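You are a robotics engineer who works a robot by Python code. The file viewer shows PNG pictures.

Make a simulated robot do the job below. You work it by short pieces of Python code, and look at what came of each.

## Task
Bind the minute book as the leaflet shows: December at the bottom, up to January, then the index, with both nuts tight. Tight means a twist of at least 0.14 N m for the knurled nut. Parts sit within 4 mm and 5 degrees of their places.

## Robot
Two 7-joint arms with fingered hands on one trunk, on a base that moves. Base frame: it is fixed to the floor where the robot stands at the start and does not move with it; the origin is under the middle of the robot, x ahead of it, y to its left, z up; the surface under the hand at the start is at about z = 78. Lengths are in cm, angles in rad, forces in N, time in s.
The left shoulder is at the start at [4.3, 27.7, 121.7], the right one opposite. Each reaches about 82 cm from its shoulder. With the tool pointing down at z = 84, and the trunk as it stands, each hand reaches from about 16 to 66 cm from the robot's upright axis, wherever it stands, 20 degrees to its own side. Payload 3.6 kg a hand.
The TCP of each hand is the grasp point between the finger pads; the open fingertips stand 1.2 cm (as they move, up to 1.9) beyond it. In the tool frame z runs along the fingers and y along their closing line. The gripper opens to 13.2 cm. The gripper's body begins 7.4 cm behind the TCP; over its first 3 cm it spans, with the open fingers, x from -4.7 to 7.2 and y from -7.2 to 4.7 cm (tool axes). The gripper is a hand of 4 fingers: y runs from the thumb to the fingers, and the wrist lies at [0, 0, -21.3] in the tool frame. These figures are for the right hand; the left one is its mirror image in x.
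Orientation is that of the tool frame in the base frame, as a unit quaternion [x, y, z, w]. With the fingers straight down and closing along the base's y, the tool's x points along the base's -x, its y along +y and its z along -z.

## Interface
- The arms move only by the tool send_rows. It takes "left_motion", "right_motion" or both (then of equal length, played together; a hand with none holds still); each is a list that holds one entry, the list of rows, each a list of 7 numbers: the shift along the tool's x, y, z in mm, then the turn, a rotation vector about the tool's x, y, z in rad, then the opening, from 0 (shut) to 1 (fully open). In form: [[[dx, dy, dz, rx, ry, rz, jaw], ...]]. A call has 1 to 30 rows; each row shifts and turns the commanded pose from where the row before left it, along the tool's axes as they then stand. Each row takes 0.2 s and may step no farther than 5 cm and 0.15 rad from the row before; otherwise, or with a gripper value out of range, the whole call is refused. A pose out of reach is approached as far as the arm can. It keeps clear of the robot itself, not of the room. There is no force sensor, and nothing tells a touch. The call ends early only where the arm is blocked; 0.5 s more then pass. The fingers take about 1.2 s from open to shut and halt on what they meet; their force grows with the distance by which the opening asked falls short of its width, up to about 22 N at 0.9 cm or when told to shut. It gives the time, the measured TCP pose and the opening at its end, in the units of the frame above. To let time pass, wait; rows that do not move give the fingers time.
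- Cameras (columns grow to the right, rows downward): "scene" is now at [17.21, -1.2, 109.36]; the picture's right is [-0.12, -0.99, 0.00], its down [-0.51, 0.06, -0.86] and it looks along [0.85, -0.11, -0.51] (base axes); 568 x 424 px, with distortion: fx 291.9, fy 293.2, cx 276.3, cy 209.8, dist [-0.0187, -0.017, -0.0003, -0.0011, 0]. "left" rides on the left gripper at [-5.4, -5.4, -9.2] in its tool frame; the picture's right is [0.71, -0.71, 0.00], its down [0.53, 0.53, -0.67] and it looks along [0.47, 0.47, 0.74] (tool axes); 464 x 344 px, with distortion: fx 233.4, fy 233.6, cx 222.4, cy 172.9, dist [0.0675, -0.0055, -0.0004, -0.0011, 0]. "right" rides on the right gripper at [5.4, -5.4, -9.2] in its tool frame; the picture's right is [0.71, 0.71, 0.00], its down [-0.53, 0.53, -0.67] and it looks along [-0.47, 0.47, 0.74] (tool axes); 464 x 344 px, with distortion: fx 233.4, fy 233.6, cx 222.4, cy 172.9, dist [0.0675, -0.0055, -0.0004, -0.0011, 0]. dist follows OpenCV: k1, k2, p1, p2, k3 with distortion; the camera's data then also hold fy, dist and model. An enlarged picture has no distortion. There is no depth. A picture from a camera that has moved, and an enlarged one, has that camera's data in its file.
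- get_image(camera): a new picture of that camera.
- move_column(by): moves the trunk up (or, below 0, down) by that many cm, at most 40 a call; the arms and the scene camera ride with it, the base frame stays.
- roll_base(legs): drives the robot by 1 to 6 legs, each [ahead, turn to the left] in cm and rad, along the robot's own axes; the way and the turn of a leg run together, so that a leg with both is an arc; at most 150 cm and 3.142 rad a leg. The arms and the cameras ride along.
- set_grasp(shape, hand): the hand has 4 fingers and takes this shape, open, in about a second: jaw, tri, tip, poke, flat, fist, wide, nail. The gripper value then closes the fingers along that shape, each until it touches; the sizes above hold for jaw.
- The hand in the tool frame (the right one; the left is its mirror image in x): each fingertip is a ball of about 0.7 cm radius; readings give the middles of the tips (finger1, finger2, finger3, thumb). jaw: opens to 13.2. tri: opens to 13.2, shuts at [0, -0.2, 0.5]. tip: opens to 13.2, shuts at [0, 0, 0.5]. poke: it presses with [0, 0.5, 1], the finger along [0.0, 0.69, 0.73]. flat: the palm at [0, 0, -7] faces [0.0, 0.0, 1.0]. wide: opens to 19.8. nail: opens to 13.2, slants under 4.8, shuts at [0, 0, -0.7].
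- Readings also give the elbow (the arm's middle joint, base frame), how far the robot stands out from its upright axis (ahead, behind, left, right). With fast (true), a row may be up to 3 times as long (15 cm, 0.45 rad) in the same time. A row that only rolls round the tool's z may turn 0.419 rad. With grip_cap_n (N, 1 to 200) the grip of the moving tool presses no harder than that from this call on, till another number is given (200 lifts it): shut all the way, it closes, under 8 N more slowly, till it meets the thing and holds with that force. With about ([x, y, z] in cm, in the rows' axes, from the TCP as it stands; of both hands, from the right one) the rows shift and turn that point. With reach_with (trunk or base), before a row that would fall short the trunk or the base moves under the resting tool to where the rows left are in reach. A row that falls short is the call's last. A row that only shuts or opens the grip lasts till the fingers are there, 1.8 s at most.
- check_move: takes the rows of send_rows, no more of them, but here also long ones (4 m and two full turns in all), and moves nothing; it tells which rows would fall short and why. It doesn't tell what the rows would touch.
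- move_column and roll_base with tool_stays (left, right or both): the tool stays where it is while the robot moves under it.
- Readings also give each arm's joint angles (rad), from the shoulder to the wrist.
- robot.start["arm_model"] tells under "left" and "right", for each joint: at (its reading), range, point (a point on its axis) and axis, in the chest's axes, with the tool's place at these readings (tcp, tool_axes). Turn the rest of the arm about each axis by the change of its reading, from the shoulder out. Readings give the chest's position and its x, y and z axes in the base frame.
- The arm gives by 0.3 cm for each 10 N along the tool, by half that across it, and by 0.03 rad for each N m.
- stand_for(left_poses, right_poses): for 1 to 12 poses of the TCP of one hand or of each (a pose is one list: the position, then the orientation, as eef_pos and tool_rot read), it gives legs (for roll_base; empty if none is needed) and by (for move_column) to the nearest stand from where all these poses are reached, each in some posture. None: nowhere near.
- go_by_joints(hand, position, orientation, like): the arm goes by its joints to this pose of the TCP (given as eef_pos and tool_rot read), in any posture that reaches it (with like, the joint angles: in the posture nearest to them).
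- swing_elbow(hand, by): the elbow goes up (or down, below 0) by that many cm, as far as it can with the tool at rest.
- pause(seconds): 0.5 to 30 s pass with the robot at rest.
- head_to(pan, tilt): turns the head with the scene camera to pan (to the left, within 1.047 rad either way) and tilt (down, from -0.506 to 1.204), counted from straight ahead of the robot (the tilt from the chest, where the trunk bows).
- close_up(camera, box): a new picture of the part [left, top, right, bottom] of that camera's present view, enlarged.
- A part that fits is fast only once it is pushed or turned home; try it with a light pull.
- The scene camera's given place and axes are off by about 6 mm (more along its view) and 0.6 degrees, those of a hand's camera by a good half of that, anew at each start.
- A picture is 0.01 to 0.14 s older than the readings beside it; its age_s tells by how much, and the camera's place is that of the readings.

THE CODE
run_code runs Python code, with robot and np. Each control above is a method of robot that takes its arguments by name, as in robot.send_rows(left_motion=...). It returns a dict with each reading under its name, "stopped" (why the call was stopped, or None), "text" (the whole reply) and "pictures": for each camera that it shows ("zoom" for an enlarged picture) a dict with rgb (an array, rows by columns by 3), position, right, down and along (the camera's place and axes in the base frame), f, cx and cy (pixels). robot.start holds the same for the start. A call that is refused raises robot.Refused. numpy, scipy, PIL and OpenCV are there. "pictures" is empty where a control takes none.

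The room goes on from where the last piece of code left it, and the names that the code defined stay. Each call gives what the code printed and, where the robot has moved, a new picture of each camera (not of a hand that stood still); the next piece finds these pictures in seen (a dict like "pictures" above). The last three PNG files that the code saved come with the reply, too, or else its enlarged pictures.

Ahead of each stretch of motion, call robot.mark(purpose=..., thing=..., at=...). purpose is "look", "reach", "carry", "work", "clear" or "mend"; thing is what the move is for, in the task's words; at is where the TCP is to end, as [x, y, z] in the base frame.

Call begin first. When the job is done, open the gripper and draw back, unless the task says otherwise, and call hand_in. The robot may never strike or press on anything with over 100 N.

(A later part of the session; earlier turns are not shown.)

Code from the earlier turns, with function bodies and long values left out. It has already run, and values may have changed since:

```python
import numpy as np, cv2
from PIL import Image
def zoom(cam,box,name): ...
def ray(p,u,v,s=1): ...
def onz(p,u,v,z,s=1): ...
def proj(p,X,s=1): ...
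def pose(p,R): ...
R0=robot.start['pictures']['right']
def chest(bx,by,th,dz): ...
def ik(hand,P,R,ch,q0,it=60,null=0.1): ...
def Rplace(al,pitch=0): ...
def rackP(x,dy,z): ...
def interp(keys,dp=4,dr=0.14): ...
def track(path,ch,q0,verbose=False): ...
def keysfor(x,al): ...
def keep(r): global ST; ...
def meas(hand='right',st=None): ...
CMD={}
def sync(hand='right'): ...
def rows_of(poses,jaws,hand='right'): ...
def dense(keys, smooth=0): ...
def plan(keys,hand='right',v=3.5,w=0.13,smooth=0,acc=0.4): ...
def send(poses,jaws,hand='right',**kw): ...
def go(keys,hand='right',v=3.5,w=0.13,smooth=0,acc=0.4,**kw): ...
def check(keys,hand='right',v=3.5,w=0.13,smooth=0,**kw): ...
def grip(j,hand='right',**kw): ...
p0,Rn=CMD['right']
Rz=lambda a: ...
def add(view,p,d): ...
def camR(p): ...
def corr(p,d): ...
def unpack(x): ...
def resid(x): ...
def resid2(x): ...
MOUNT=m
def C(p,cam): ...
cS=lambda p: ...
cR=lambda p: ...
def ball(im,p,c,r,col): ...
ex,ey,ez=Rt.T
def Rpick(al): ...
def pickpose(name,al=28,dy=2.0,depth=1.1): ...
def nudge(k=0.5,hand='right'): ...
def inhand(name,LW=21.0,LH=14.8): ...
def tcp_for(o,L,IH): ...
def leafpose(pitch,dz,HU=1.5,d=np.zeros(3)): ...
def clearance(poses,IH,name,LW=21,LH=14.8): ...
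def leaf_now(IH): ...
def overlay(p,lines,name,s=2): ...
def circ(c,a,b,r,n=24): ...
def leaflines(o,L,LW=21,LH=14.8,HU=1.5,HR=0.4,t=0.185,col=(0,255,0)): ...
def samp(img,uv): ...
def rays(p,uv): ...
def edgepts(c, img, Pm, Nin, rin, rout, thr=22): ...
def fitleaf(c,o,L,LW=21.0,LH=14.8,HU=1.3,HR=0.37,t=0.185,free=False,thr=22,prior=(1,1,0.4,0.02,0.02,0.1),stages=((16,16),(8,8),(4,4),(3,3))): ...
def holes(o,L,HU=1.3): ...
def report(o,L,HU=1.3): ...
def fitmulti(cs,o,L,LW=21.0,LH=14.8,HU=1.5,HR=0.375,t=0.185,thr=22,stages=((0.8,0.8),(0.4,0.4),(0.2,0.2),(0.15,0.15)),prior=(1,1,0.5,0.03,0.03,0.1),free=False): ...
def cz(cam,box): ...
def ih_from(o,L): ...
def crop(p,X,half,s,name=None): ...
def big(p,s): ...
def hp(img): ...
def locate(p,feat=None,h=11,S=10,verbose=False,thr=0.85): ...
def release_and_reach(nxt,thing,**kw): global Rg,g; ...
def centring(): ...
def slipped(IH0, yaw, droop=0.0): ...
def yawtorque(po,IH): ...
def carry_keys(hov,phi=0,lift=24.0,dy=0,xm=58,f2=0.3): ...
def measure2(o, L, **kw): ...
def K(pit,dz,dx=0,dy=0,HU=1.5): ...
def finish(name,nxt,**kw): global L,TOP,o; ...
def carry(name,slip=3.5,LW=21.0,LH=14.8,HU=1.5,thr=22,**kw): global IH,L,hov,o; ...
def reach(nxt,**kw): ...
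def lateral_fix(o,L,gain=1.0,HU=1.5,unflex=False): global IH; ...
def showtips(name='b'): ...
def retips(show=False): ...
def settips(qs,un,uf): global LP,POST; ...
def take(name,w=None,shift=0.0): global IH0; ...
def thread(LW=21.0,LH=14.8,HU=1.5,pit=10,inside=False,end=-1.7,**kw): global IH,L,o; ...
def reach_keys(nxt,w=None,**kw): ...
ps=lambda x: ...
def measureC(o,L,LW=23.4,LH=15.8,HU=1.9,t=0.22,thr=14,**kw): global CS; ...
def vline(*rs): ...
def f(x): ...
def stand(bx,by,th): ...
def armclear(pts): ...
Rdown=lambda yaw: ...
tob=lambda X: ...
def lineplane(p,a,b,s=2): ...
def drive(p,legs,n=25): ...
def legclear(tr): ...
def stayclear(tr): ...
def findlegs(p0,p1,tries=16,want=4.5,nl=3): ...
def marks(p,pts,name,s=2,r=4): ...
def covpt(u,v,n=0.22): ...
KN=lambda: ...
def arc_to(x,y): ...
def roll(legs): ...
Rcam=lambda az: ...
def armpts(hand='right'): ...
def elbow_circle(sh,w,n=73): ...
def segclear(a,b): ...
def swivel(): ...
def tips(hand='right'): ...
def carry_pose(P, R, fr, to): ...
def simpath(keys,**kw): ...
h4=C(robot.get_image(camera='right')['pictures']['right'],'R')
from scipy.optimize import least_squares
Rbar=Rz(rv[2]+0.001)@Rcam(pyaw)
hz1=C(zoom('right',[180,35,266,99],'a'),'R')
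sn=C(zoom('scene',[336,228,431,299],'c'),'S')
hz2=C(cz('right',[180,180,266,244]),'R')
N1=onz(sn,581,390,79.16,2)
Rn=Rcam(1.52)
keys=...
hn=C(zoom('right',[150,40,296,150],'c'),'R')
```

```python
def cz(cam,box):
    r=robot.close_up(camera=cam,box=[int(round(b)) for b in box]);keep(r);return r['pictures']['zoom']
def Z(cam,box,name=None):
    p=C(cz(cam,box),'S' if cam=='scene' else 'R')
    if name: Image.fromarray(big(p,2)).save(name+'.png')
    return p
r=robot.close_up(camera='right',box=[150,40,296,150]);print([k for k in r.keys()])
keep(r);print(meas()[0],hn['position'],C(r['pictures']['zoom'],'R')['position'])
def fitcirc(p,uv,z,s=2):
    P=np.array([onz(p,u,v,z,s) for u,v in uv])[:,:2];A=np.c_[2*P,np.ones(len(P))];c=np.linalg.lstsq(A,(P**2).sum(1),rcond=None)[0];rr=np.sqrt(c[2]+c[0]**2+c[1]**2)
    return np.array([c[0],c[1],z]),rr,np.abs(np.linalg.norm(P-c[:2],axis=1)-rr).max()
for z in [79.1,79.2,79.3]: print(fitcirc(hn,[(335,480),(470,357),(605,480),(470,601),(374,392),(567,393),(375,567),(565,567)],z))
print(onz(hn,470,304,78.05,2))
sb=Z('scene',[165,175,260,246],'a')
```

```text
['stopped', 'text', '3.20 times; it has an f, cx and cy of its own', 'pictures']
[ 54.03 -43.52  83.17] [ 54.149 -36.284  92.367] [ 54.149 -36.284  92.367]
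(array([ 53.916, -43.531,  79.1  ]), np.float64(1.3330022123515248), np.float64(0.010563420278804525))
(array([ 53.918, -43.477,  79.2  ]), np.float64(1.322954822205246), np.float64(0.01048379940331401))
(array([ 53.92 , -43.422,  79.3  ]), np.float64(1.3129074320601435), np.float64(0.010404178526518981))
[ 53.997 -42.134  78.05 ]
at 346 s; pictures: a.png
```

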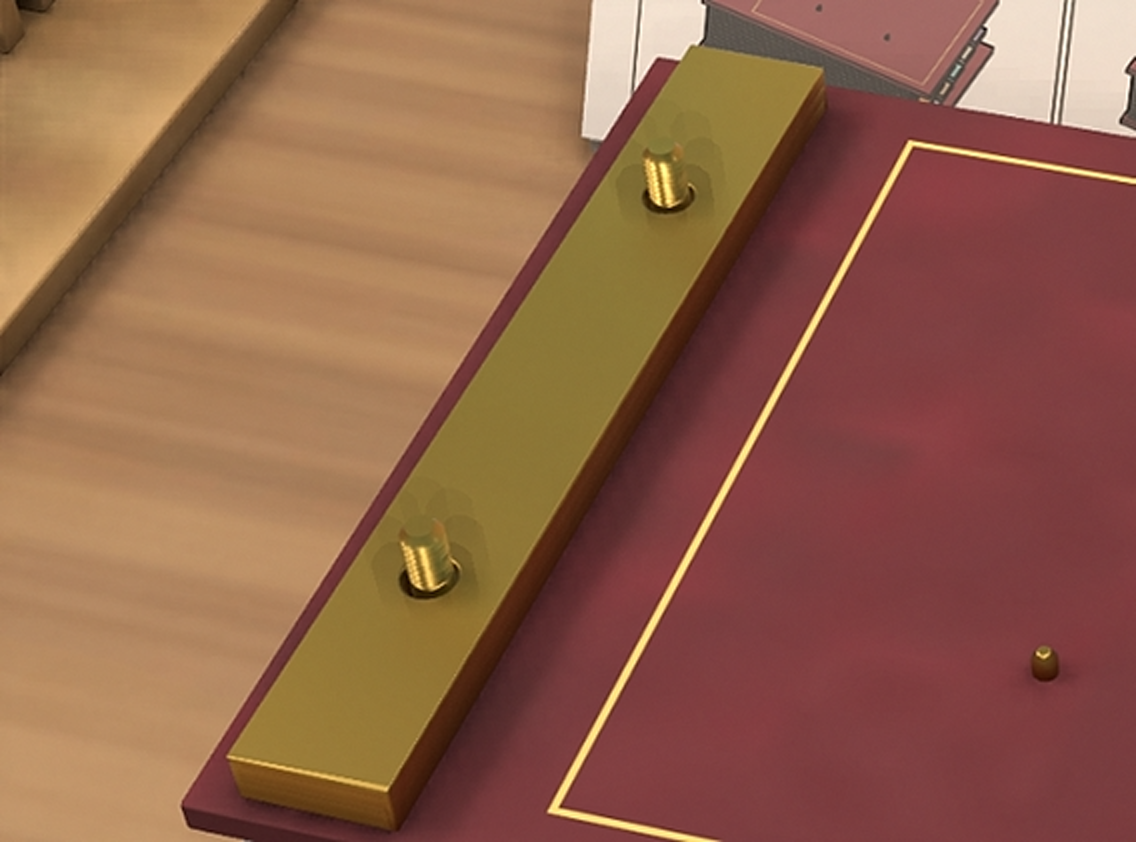

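```python
nudge(0.5)
go([([53.92,-43.37,81.5],Rn),([53.92,-43.37,79.44],Rn,0.30)],v=1.3,smooth=0.5)
print(tips(),ST['right_fingertips'])
grip(0.0,grip_cap_n=12)
print(tips(),ST['right_fingertips'])
hn=Z('right',[170,100,276,180],'a')
sn=Z('scene',[336,228,431,299],'b')
```

```text
t 347.0 rows 5 pos [ 53.68 -43.38  79.45] err [-0.24 -0.01  0.01] rot err deg [ 0.041 -0.107  0.364] w 3.84 stopped None
[[ 55.627 -41.64   78.965]
 [ 55.403 -45.247  78.932]
 [ 51.807 -45.094  78.945]
 [ 51.942 -41.419  78.878]] [[2.61, 0.03, 0.49], [0.01, 2.54, 0.52], [-2.54, 0.0, 0.5], [0.04, -2.62, 0.57]]
t 348.3 rows 1 pos [ 53.69 -43.41  79.45] err [-0.23 -0.04  0.01] rot err deg [ 0.041 -0.107  0.364] w 2.03 stopped None
[[ 55.063 -42.168  78.923]
 [ 54.95  -44.711  78.871]
 [ 52.518 -44.469  78.967]
 [ 52.625 -42.244  78.859]] [[1.85, 0.01, 0.53], [0.05, 1.81, 0.58], [-1.58, -0.01, 0.48], [0.0, -1.58, 0.59]]
at 348 s; pictures: scene, right, a.png, b.png
```

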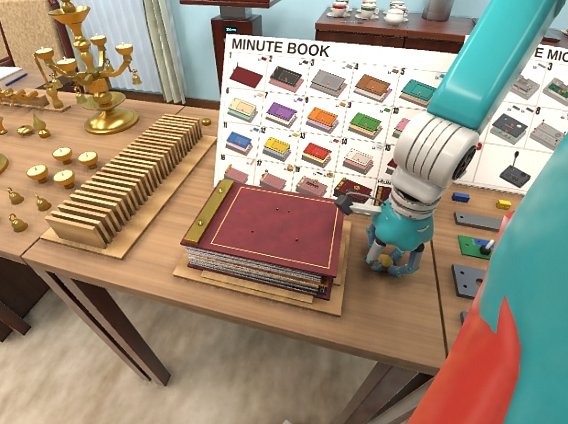

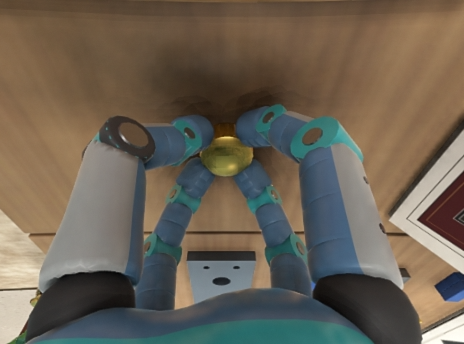

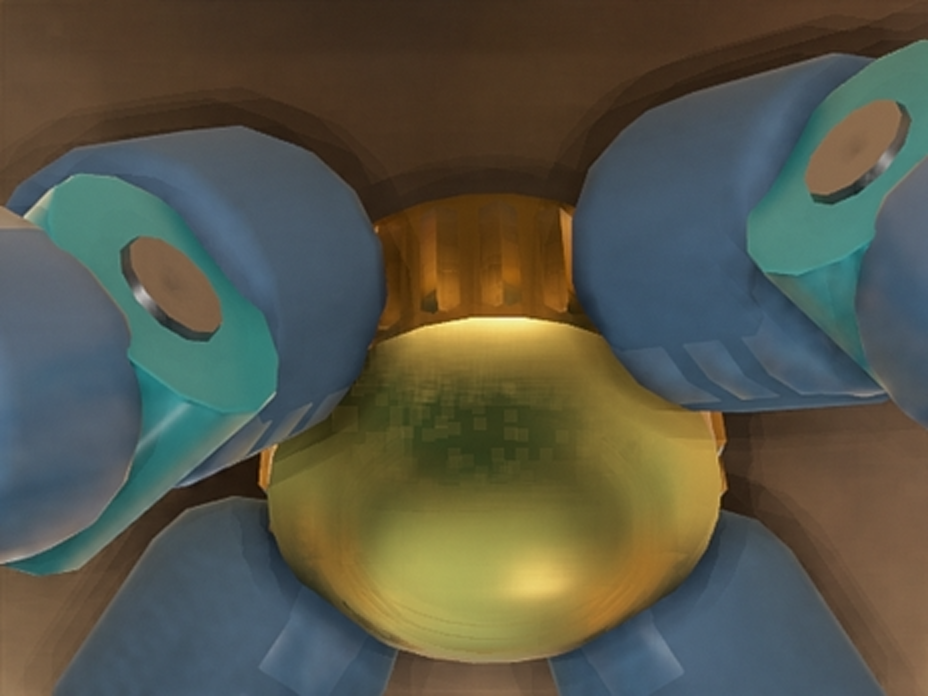

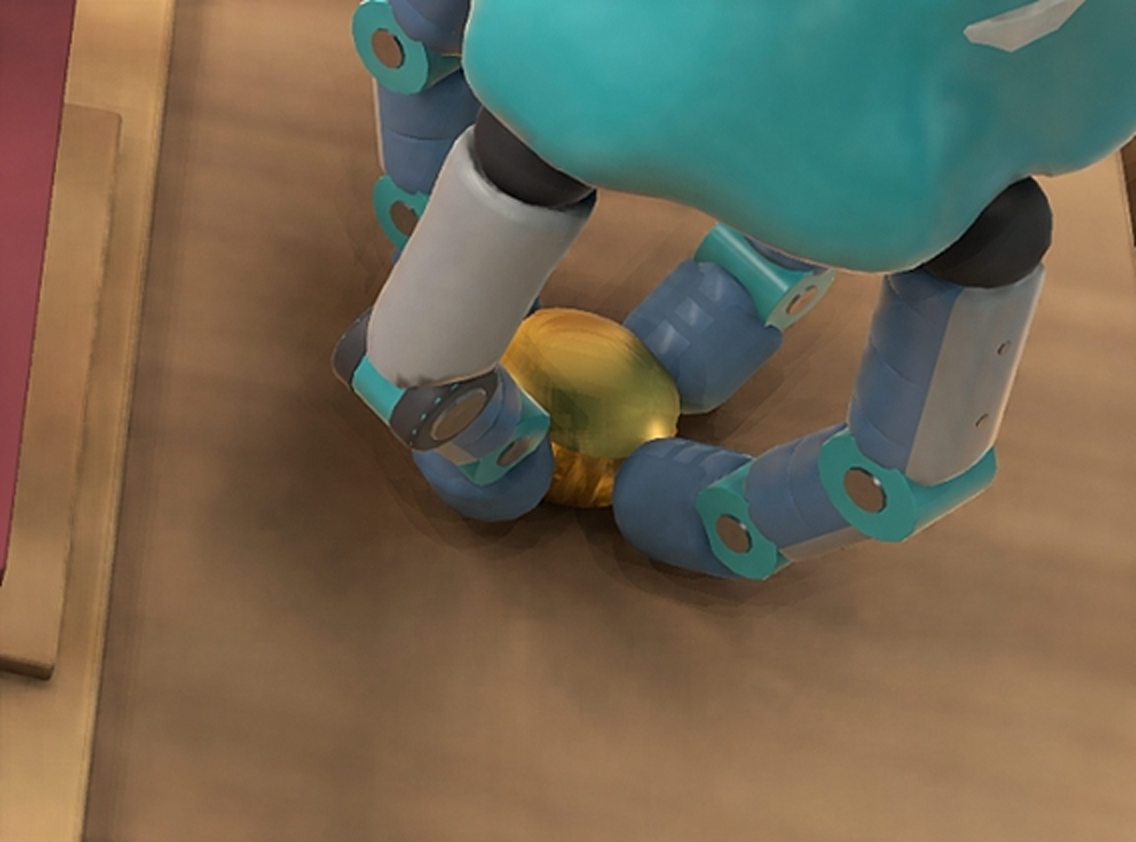

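```python
PF=np.array([57.83,-13.93,86.85]);PN=np.array([49.81,-13.52,86.85])
robot.mark(purpose='carry',thing='first knurled nut',at=[PF[0],PF[1],88.0])
sync()
p,R=meas()
off=np.array([0.135,0.115,0]);Rh=Rcam(4.0)
tgt=PF+[0,0,4.1]-Rh@off
keys=[(p+[0,0,3],Rn),([54,-42,91],Rcam(2.1)),([56,-28,92],Rcam(3.0)),([tgt[0],tgt[1]-1,92.5],Rcam(3.9)),(tgt,Rh)]
check(keys,smooth=2.5)
go(keys,smooth=2.5,v=3.5,w=0.14)
print(ST['right_elbow'],ST['right_joint angles'],ST['right_fingertips'],ST['right joints allow a turn about the tool\'s z of'] if 'right joints allow a turn about the tool\'s z of' in ST else '')
r=keep(robot.get_image(camera='right'));print(meas()[0])
hn=Z('right',[170,100,276,180],'a')
hw=Z('right',[90,0,356,198],'b')
sn=Z('scene',[165,160,260,231],'c')
```

```text
22 every row is in reach
right fingertips at the last pose, as now bent (base frame): [[56.5, -14.1, 90.3], [58.2, -12.2, 90.2], [59.9, -13.9, 90.3], [58.4, -15.6, 90.3]]
t 353.1 rows 20 pos [ 58.36 -13.99  90.89] err [ 0.387  0.045 -0.06 ] rot err deg [-0.008  0.229 -0.399] w 1.97 stopped None
[62.2, -35.41, 131.43] [1.471, 0.817, -2.012, 1.499, -1.417, 0.827, -2.904] [[1.72, 0.01, 0.58], [0.0, 1.71, 0.53], [-1.47, -0.02, 0.44], [-0.03, -1.49, 0.5]] [6.109, 0.0]
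[ 58.36 -13.99  90.89]
at 353 s; pictures: scene, right, a.png, b.png, c.png
```

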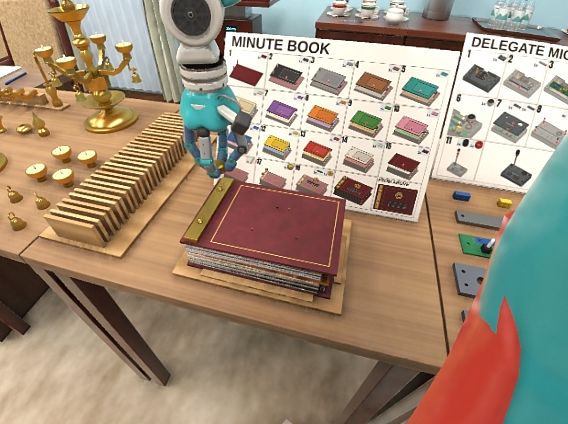

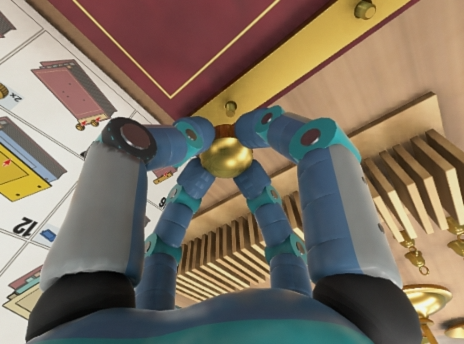

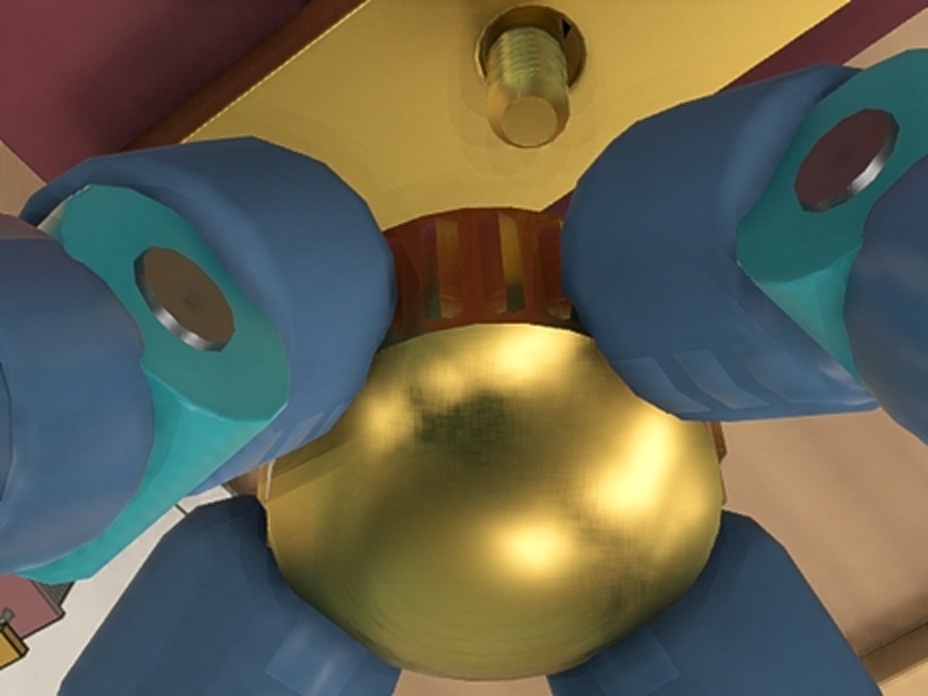

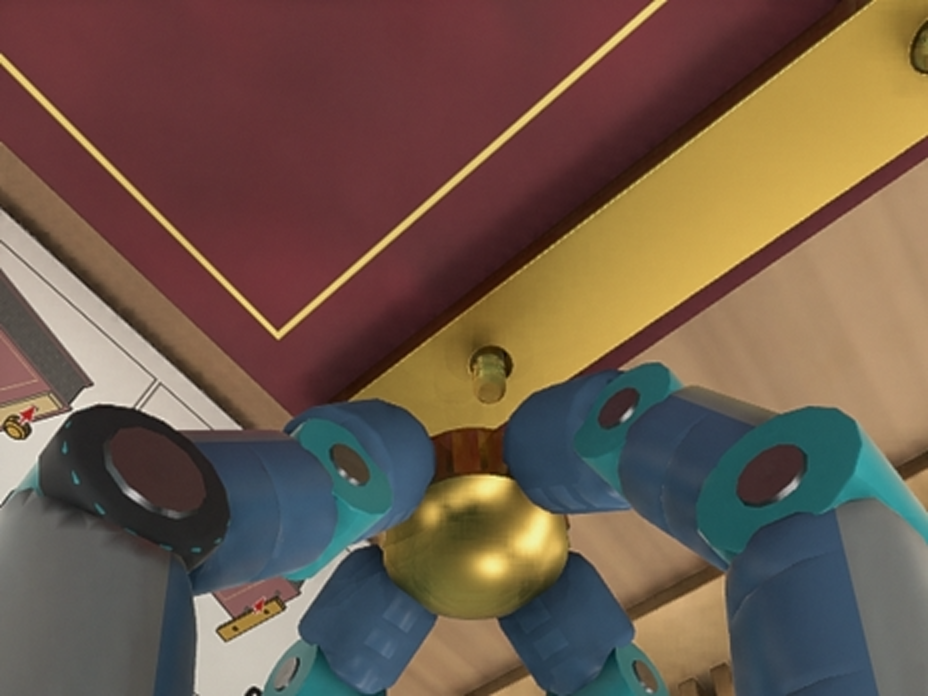

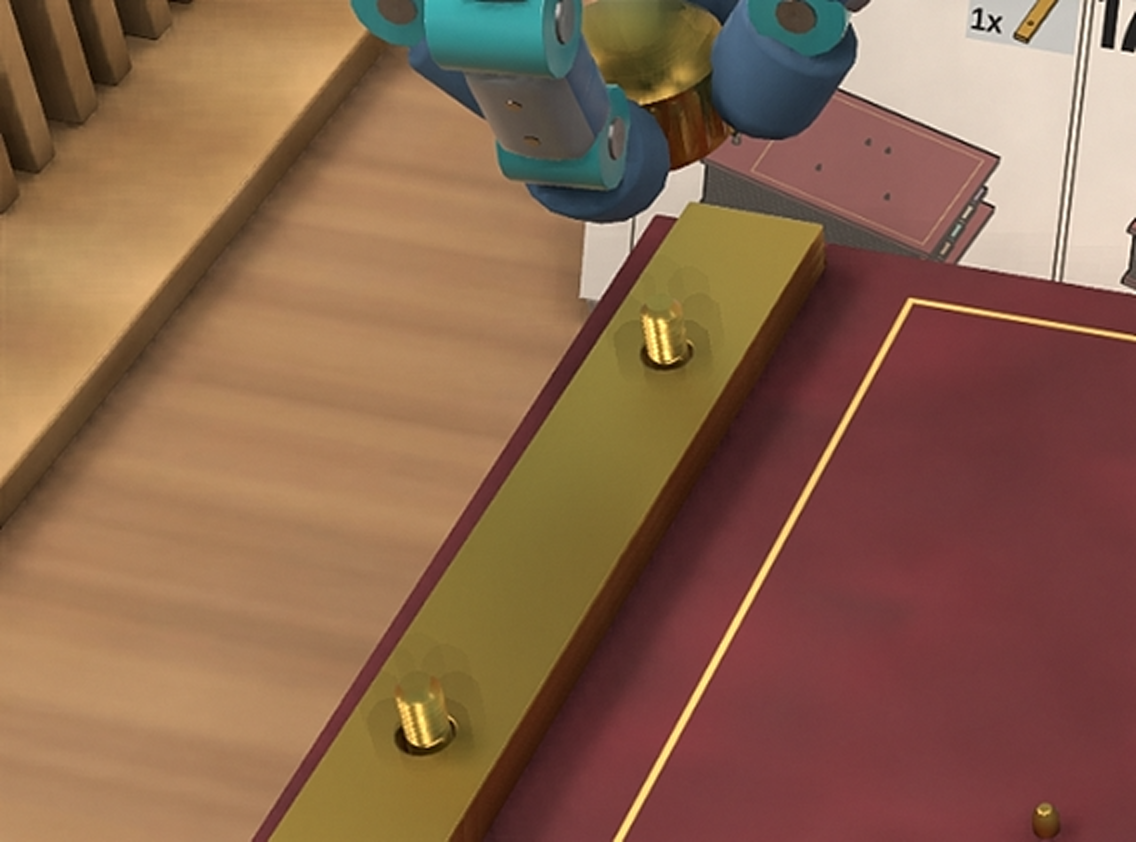

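```python
p,R=meas()
def nutfit(c,top,bot,guess,r=1.3,h=1.16,tilt=False):
    # top: pixels (2x) on the dome's rim; bot: pixels on the lower rim
    def res(x):
        n=np.array([x[3],x[4],1.]) if tilt else ez;n=n/np.linalg.norm(n);o=[]
        for pts,cen,rr in [(top,x[:3],r),(bot,x[:3]-n*h,r+0.02)]:
            for u,v in pts:
                o0,d=ray(c,u,v,2);X=o0+d*((cen-o0)@n)/(d@n);o.append(np.linalg.norm(X-cen)-rr)
        return o
    s=least_squares(res,np.r_[guess,0,0] if tilt else guess);return s.x,np.round(s.fun,3)
top=[(500,323),(400,339),(590,335),(268,505),(721,500),(285,455),(716,455)];bot=[(490,208),(420,216),(545,213)]
for tl in [False,True]:
    x,f=nutfit(hn,top,bot,p,tilt=tl);print(x,f,'tool',R.T@(x[:3]-p))
for z in [86.7,86.8,86.9,87.0]:print('tip',onz(hn,528,121,z,2),np.linalg.norm(onz(hn,502,121,z,2)-onz(hn,554,121,z,2)))
hq=Z('right',[320,0,420,74],'a')
x,f=nutfit(hn,top,bot,p)
overlay(hn,[(circ(x,ex,ey,1.3,48),(0,255,0)),(circ(x-[0,0,1.16],ex,ey,1.32,48),(255,0,0))],'b')
overlay(sn,[(circ(x,ex,ey,1.3,48),(0,255,0)),(circ(x-[0,0,1.16],ex,ey,1.32,48),(255,0,0)),(circ(onz(hn,528,121,86.85,2),ex,ey,0.2,24),(0,255,255))],'c')
```

```text
[ 58.31  -13.984  90.824] [-0.009  0.005  0.008  0.019 -0.005 -0.031  0.001 -0.004  0.018 -0.006] tool [0.049 0.01  0.067]
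[ 58.302 -13.997  90.848  -0.034   0.03 ] [-0.009  0.019 -0.004  0.011  0.003 -0.025 -0.002 -0.005  0.011 -0.002] tool [ 0.058 -0.003  0.043]
tip [ 57.886 -14.017  86.7  ] 0.37379817219365835
tip [ 57.854 -14.059  86.8  ] 0.3710080835524665
tip [ 57.823 -14.102  86.9  ] 0.36821799491127466
tip [ 57.791 -14.144  87.   ] 0.36542790627008165
at 353 s; pictures: a.png, b.png, c.png
```

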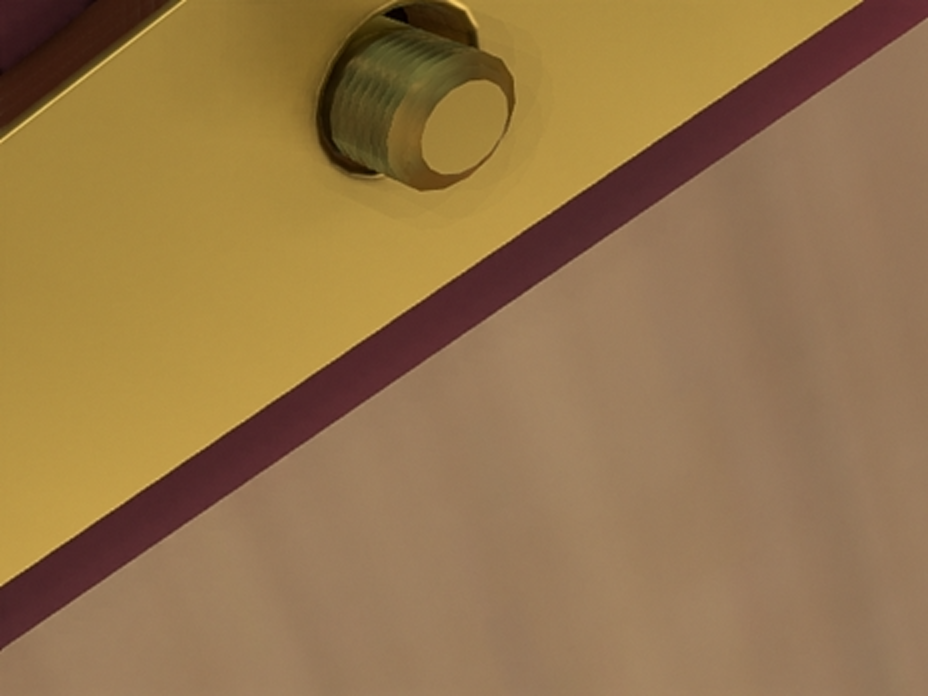

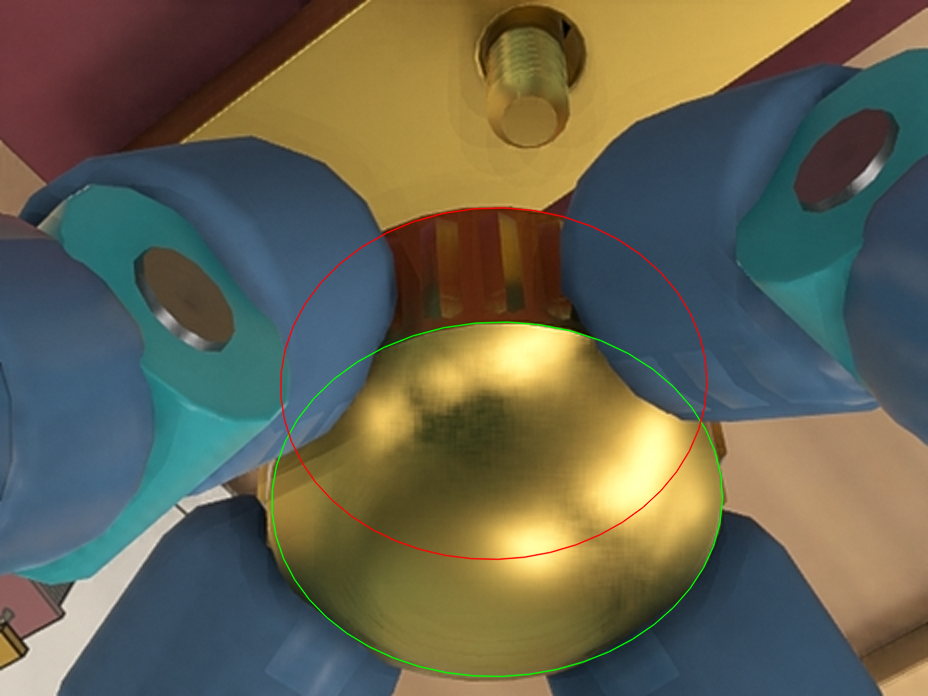

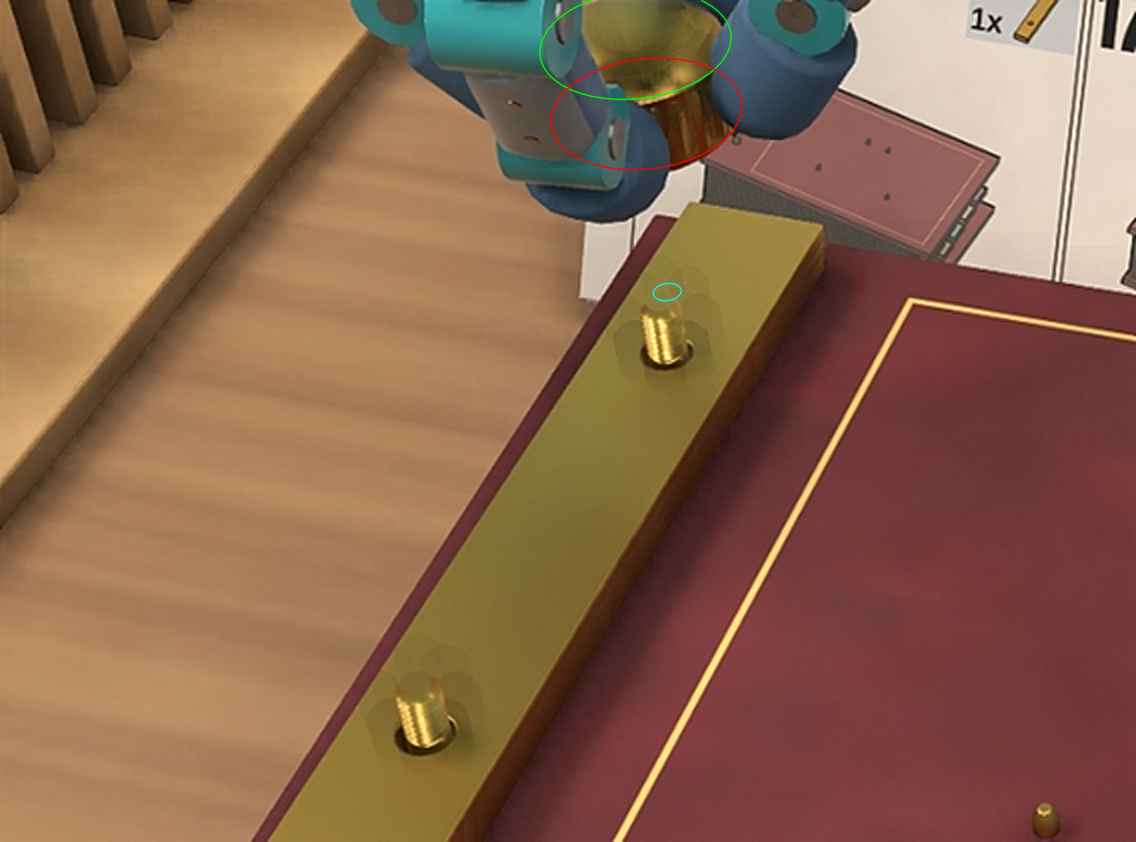

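```python
p,R=meas()
raw=robot.get_image(camera='right');c=raw['pictures']['right'];pp,RR=meas('right',raw)
print(pp,RR.T@(np.array(c['position'])-pp),(RR.T@camR(c)).T)
c=cz('right',[170,100,276,180]);print(RR.T@(np.array(c['position'])-pp),(RR.T@camR(c)).T,c['f'],c['cx'],c['cy'])
print(MOUNT['R'])
print('h4',h4['position'],h4['right'],h4['along'])
print(R.T@(np.array(hn['position'])-p),(R.T@camR(hn)).T)
c0=robot.start['pictures']['right'];p0,R0=meas('right',robot.start);print(R0.T@(np.array(c0['position'])-p0),(R0.T@camR(c0)).T)
```

```text
Traceback (most recent call last):
  File "code116", line 3, in <module>
    raw=robot.get_image(camera='right');c=raw['pictures']['right'];pp,RR=meas('right',raw)
                                                                         ~~~~^^^^^^^^^^^^^
  File "code13", line 3, in meas
    return np.array(st[hand+'_eef_pos'],float),Rot.from_quat(st[hand+'_tool_rot']).as_matrix()
                    ~~^^^^^^^^^^^^^^^^^
KeyError: 'right_eef_pos'
at 353 s; pictures: none, as the robot has not moved
```

```python
pp,RR=meas()
c=raw['pictures']['right'];print(c.keys())
print(pp,RR.T@(np.array(c['position'])-pp),(RR.T@camR(c)).T)
c=ST['pictures']['right'] if 'right' in ST.get('pictures',{}) else None
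if c: print('with move',RR.T@(np.array(c['position'])-pp))
c=cz('right',[170,100,276,180]);print(RR.T@(np.array(c['position'])-pp),(RR.T@camR(c)).T,c['f'],c['cx'],c['cy'])
print(MOUNT['R'])
print(R.T@(np.array(hn['position'])-p),(R.T@camR(hn)).T)
c0=robot.start['pictures']['right'];p0,R0=meas('right',robot.start);print(R0.T@(np.array(c0['position'])-p0),(R0.T@camR(c0)).T)
```

```text
dict_keys(['position', 'right', 'down', 'along', 'f', 'cx', 'cy', 'fy', 'dist', 'model', 'age_s', 'rgb'])
[ 58.36 -13.99  90.89] [ 5.412 -5.506 -9.299] [[ 0.708  0.706  0.001]
 [-0.524  0.527 -0.669]
 [-0.473  0.473  0.743]]
[ 5.412 -5.506 -9.299] [[ 0.708  0.706  0.001]
 [-0.524  0.527 -0.669]
 [-0.473  0.473  0.743]] 1022.0 229.1 316.8
[-0.125  0.149  0.284 -0.001  0.001  0.003]
[ 5.111 -5.381 -9.188] [[ 0.707  0.707 -0.001]
 [-0.526  0.525 -0.67 ]
 [-0.473  0.474  0.743]]
[ 5.51 -5.49 -9.29] [[ 0.707  0.707 -0.001]
 [-0.527  0.525 -0.668]
 [-0.472  0.473  0.744]]
at 353 s; pictures: 801_zoom.png
```

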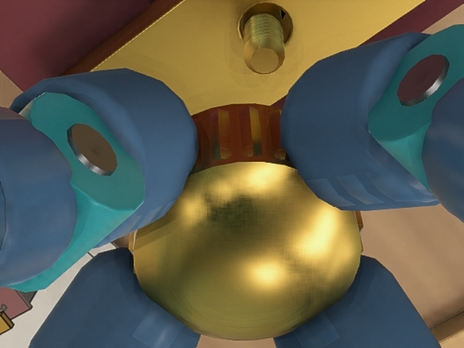

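```python
for z in [86.6,86.7,86.8,86.9]:
    a=onz(hn,528,121,z,2);b=onz(hq,466,127,z,2);print(z,a,b,round(np.linalg.norm(a-b),3),proj(sn,a,2),proj(sn,b,2))
print('scene tips',onz(sn,660,306,86.76,2),onz(sn,418,686,86.76,2))
xs,f=nutfit(sn,[(650,103),(690,89),(710,71)],[(672,168),(705,156),(730,138)],x);print(xs,f)
so=Z('scene',[195,140,245,205],'a')
print('FL hand',[onz(hw,279,334,z,2) for z in (84.9,85.0,85.1)],'FL scene',onz(sn,911,301,85,2))
```

```text
86.6 [ 57.918 -13.975  86.6  ] [ 49.756 -13.533  86.6  ] 8.173 [[663.885 300.714]] [[413.072 687.064]]
86.7 [ 57.886 -14.017  86.7  ] [ 49.785 -13.579  86.7  ] 8.113 [[665.039 297.062]] [[415.921 680.561]]
86.8 [ 57.854 -14.059  86.8  ] [ 49.814 -13.624  86.8  ] 8.052 [[666.197 293.396]] [[418.778 674.043]]
86.9 [ 57.823 -14.102  86.9  ] [ 49.843 -13.67   86.9  ] 7.992 [[667.361 289.715]] [[421.642 667.508]]
scene tips [ 57.608 -14.049  86.76 ] [ 49.645 -13.677  86.76 ]
[ 58.375 -13.882  90.663] [ 0.024  0.011 -0.048 -0.03   0.003  0.042]
FL hand [array([ 60.683, -16.842,  84.9  ]), array([ 60.636, -16.861,  85.   ]), array([ 60.59, -16.88,  85.1 ])] FL scene [ 60.553 -16.771  85.   ]
at 353 s; pictures: a.png
```

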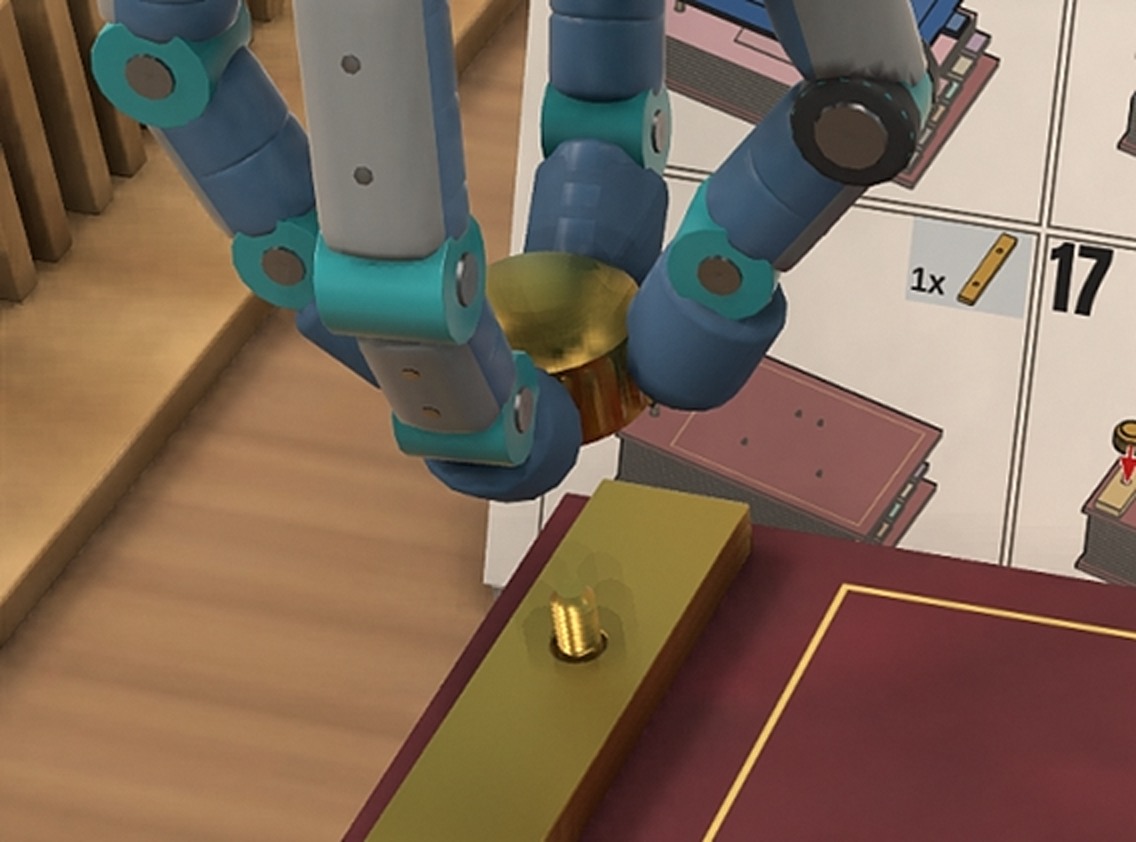

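```python
# reference points in this hand-camera frame
g1=Z('right',[125,60,211,124]);Image.fromarray(big(g1,2)).save('a.png')
REF=dict(post=np.array([57.826,-14.097,86.89]),w=hw,g=g1)
nut_c=x.copy();cam0=np.array(hn['position']);R0n=R.copy();NUTCAM=camR(hn).T@(nut_c-cam0)
p,R=meas();T=p+[-0.48,-0.115,-2.35]
nudge(0.5);Rh=Rcam(4.0)
go([(T+[0,0,0.8],Rh),(T,Rh)],v=0.8,smooth=0.4)
hn=Z('right',[170,100,276,180],'b')
hw2=Z('right',[60,0,364,226],'c')
```

```text
t 354.6 rows 5 pos [ 58.12 -14.16  88.43] err [ 0.24  -0.055 -0.11 ] rot err deg [-0.008  0.229 -0.399] w 1.97 stopped None
at 355 s; pictures: scene, right, a.png, b.png, c.png
```

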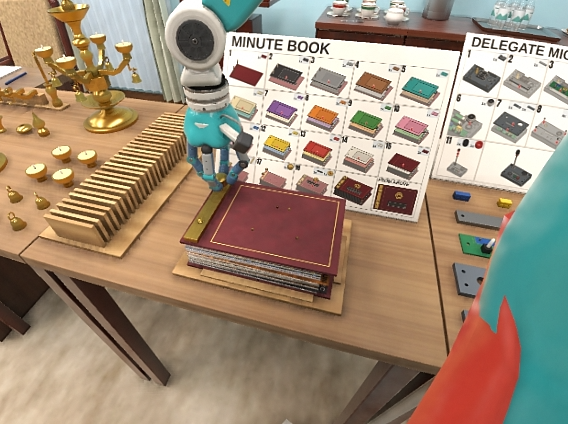

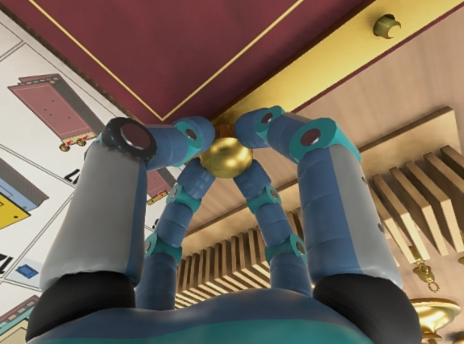

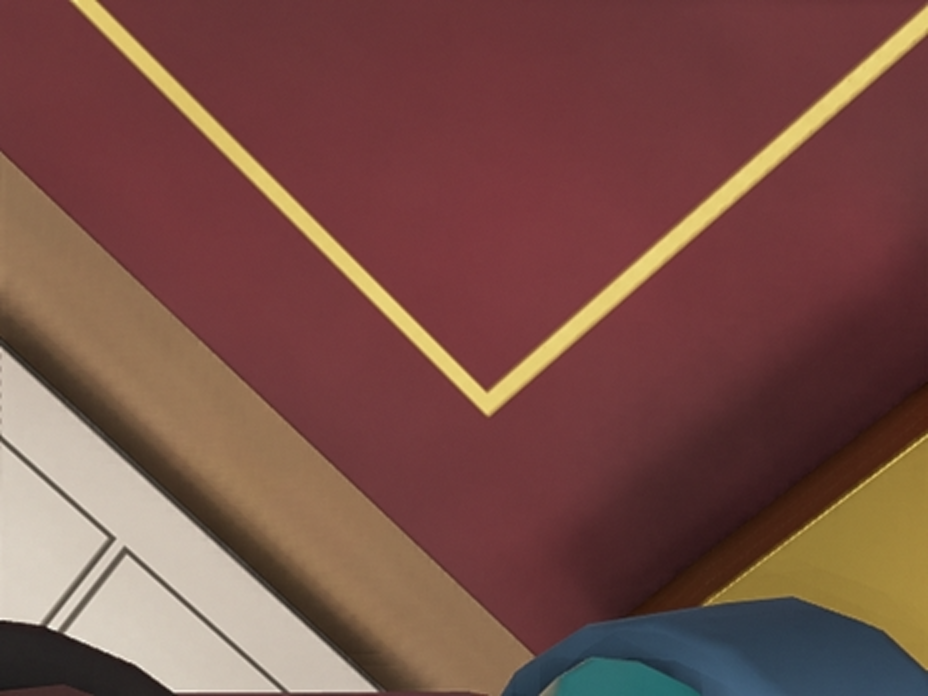

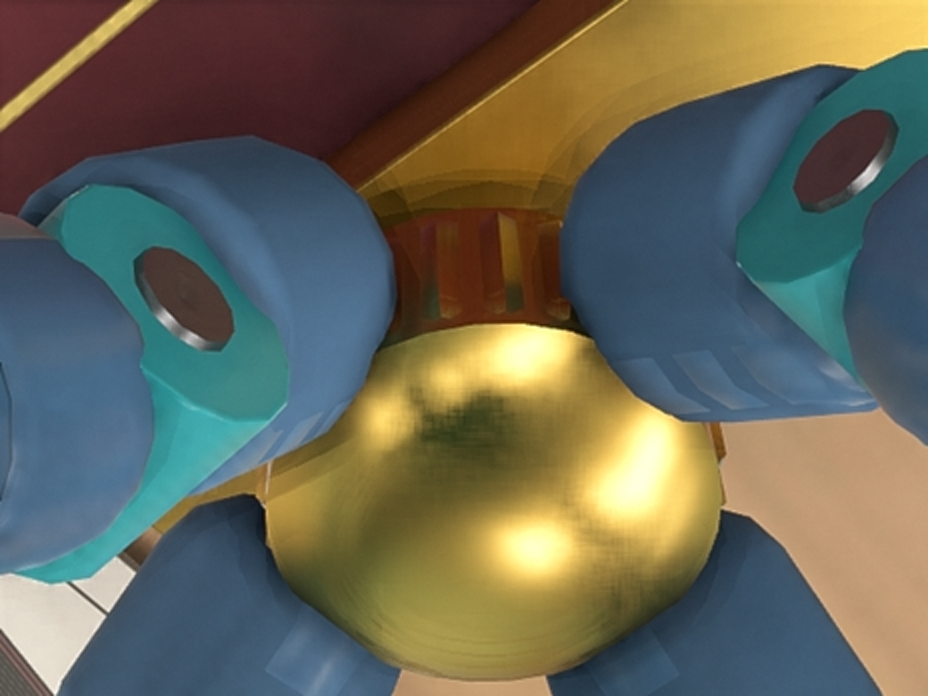

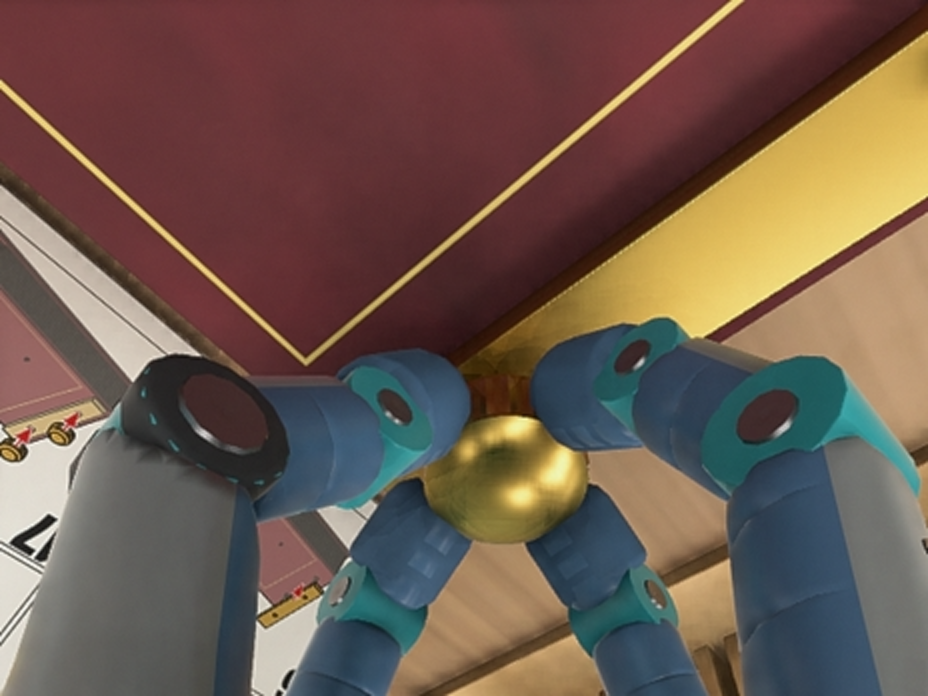

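```python
g2=Z('right',[125,75,211,139],'a');hq2=Z('right',[340,0,440,74],'b')
FLr=onz(g1,488,403,85.09,2);PNr=onz(hq,466,127,86.89,2);print(FLr,PNr)
so=Z('scene',[195,140,245,205],'c')
```

```text
[ 60.628 -16.863  85.09 ] [ 49.84  -13.665  86.89 ]
at 355 s; pictures: a.png, b.png, c.png
```

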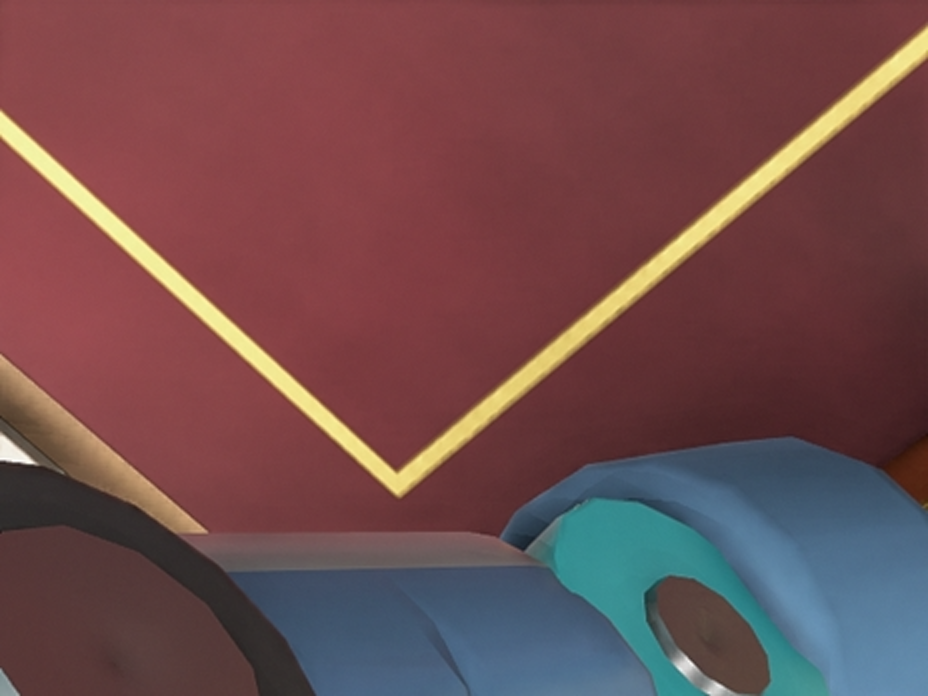

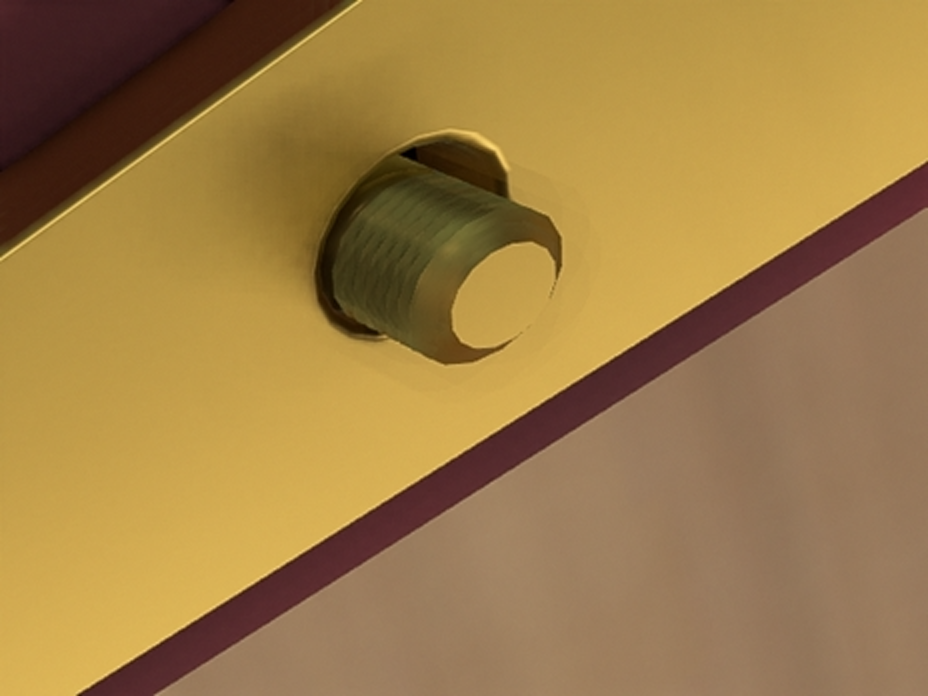

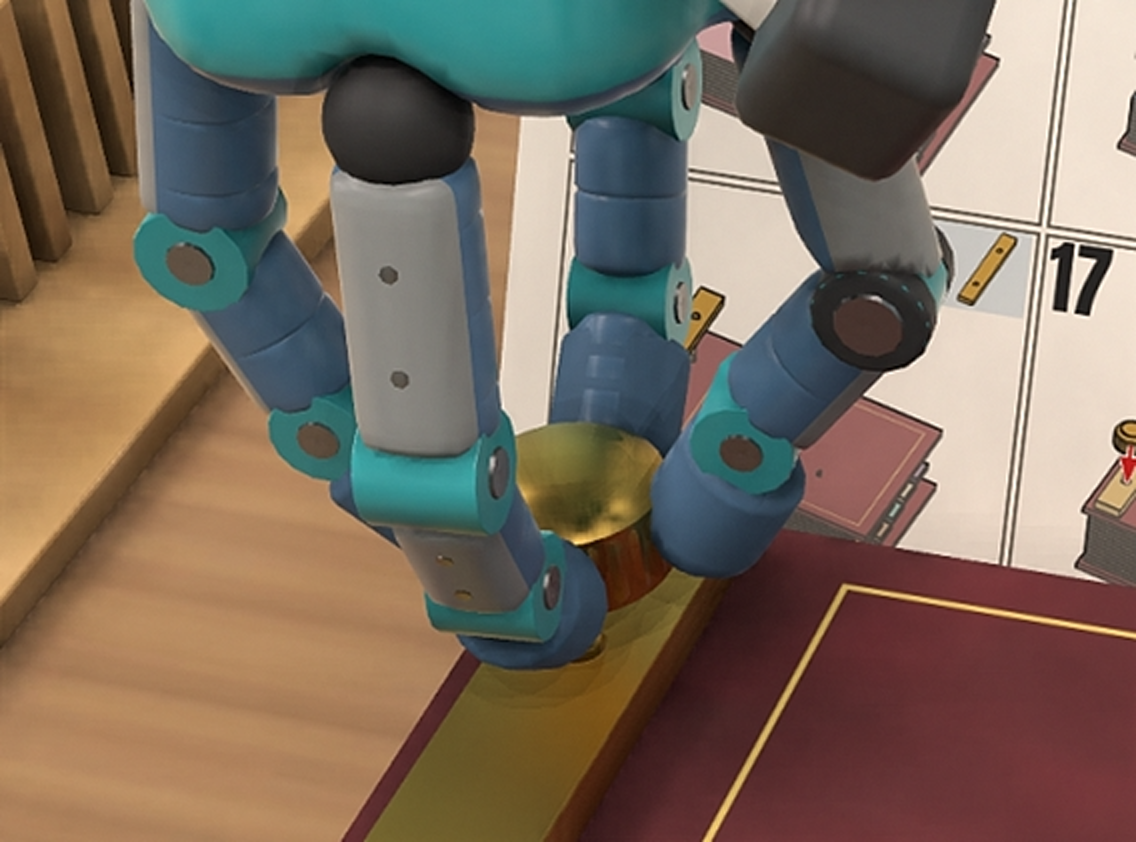

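```python
def camfix(obs,yaw=True):
    # obs: (picture,u,v,world point); returns shift and yaw of the camera against its given pose
    o=np.array(obs[0][0]['position'])
    def res(x):
        out=[]
        for c,u,v,X in obs:
            d=Rz(x[3] if yaw else 0)@ray(c,u,v,2)[1];out+=list(np.cross(X-(o+x[:3]),d))
        return out+[x[3]*(3 if yaw else 100)]
    s=least_squares(res,np.zeros(4));return s.x,np.abs(s.fun).max()
for yw in [True,False]:
    dx,e=camfix([(g2,398,485,FLr),(hq2,504,294,PNr)],yw)
    nut=np.array(g2['position'])+dx[:3]+Rz(dx[3])@camR(g2)@NUTCAM
    print(dx,e,'nut',nut,'to post',REF['post']-(nut-[0,0,1.16]))
```

```text
[-0.066  0.05  -0.105 -0.001] 0.0036952181258060575 nut [ 58.047 -14.082  88.325] to post [-0.221 -0.015 -0.275]
[-0.06   0.047 -0.104  0.   ] 0.006748008920860471 nut [ 58.046 -14.079  88.326] to post [-0.22  -0.018 -0.276]
at 355 s; pictures: none, as the robot has not moved
```

```python
c=CMD['right'][0].copy()
send([(c+[-0.15,-0.015,0],Rh),(c+[-0.22,-0.02,-0.03],Rh),(c+[-0.22,-0.02,-0.15],Rh),(c+[-0.22,-0.02,-0.3],Rh),(c+[-0.22,-0.02,-0.45],Rh)],[0]*5)
g2=Z('right',[125,75,211,139],'a');hq2=Z('right',[340,0,440,74],'b');hn=Z('right',[170,100,276,180],'c')
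print(ST['right_fingertips'])
```

```text
t 356.2 rows 5 pos [ 57.99 -14.14  88.21] err [ 0.33  -0.015  0.12 ] rot err deg [-0.008  0.229 -0.399] w 1.97 stopped None
[[1.72, 0.01, 0.58], [0.0, 1.71, 0.53], [-1.47, -0.02, 0.44], [-0.03, -1.49, 0.5]]
at 356 s; pictures: scene, right, a.png, b.png, c.png
```

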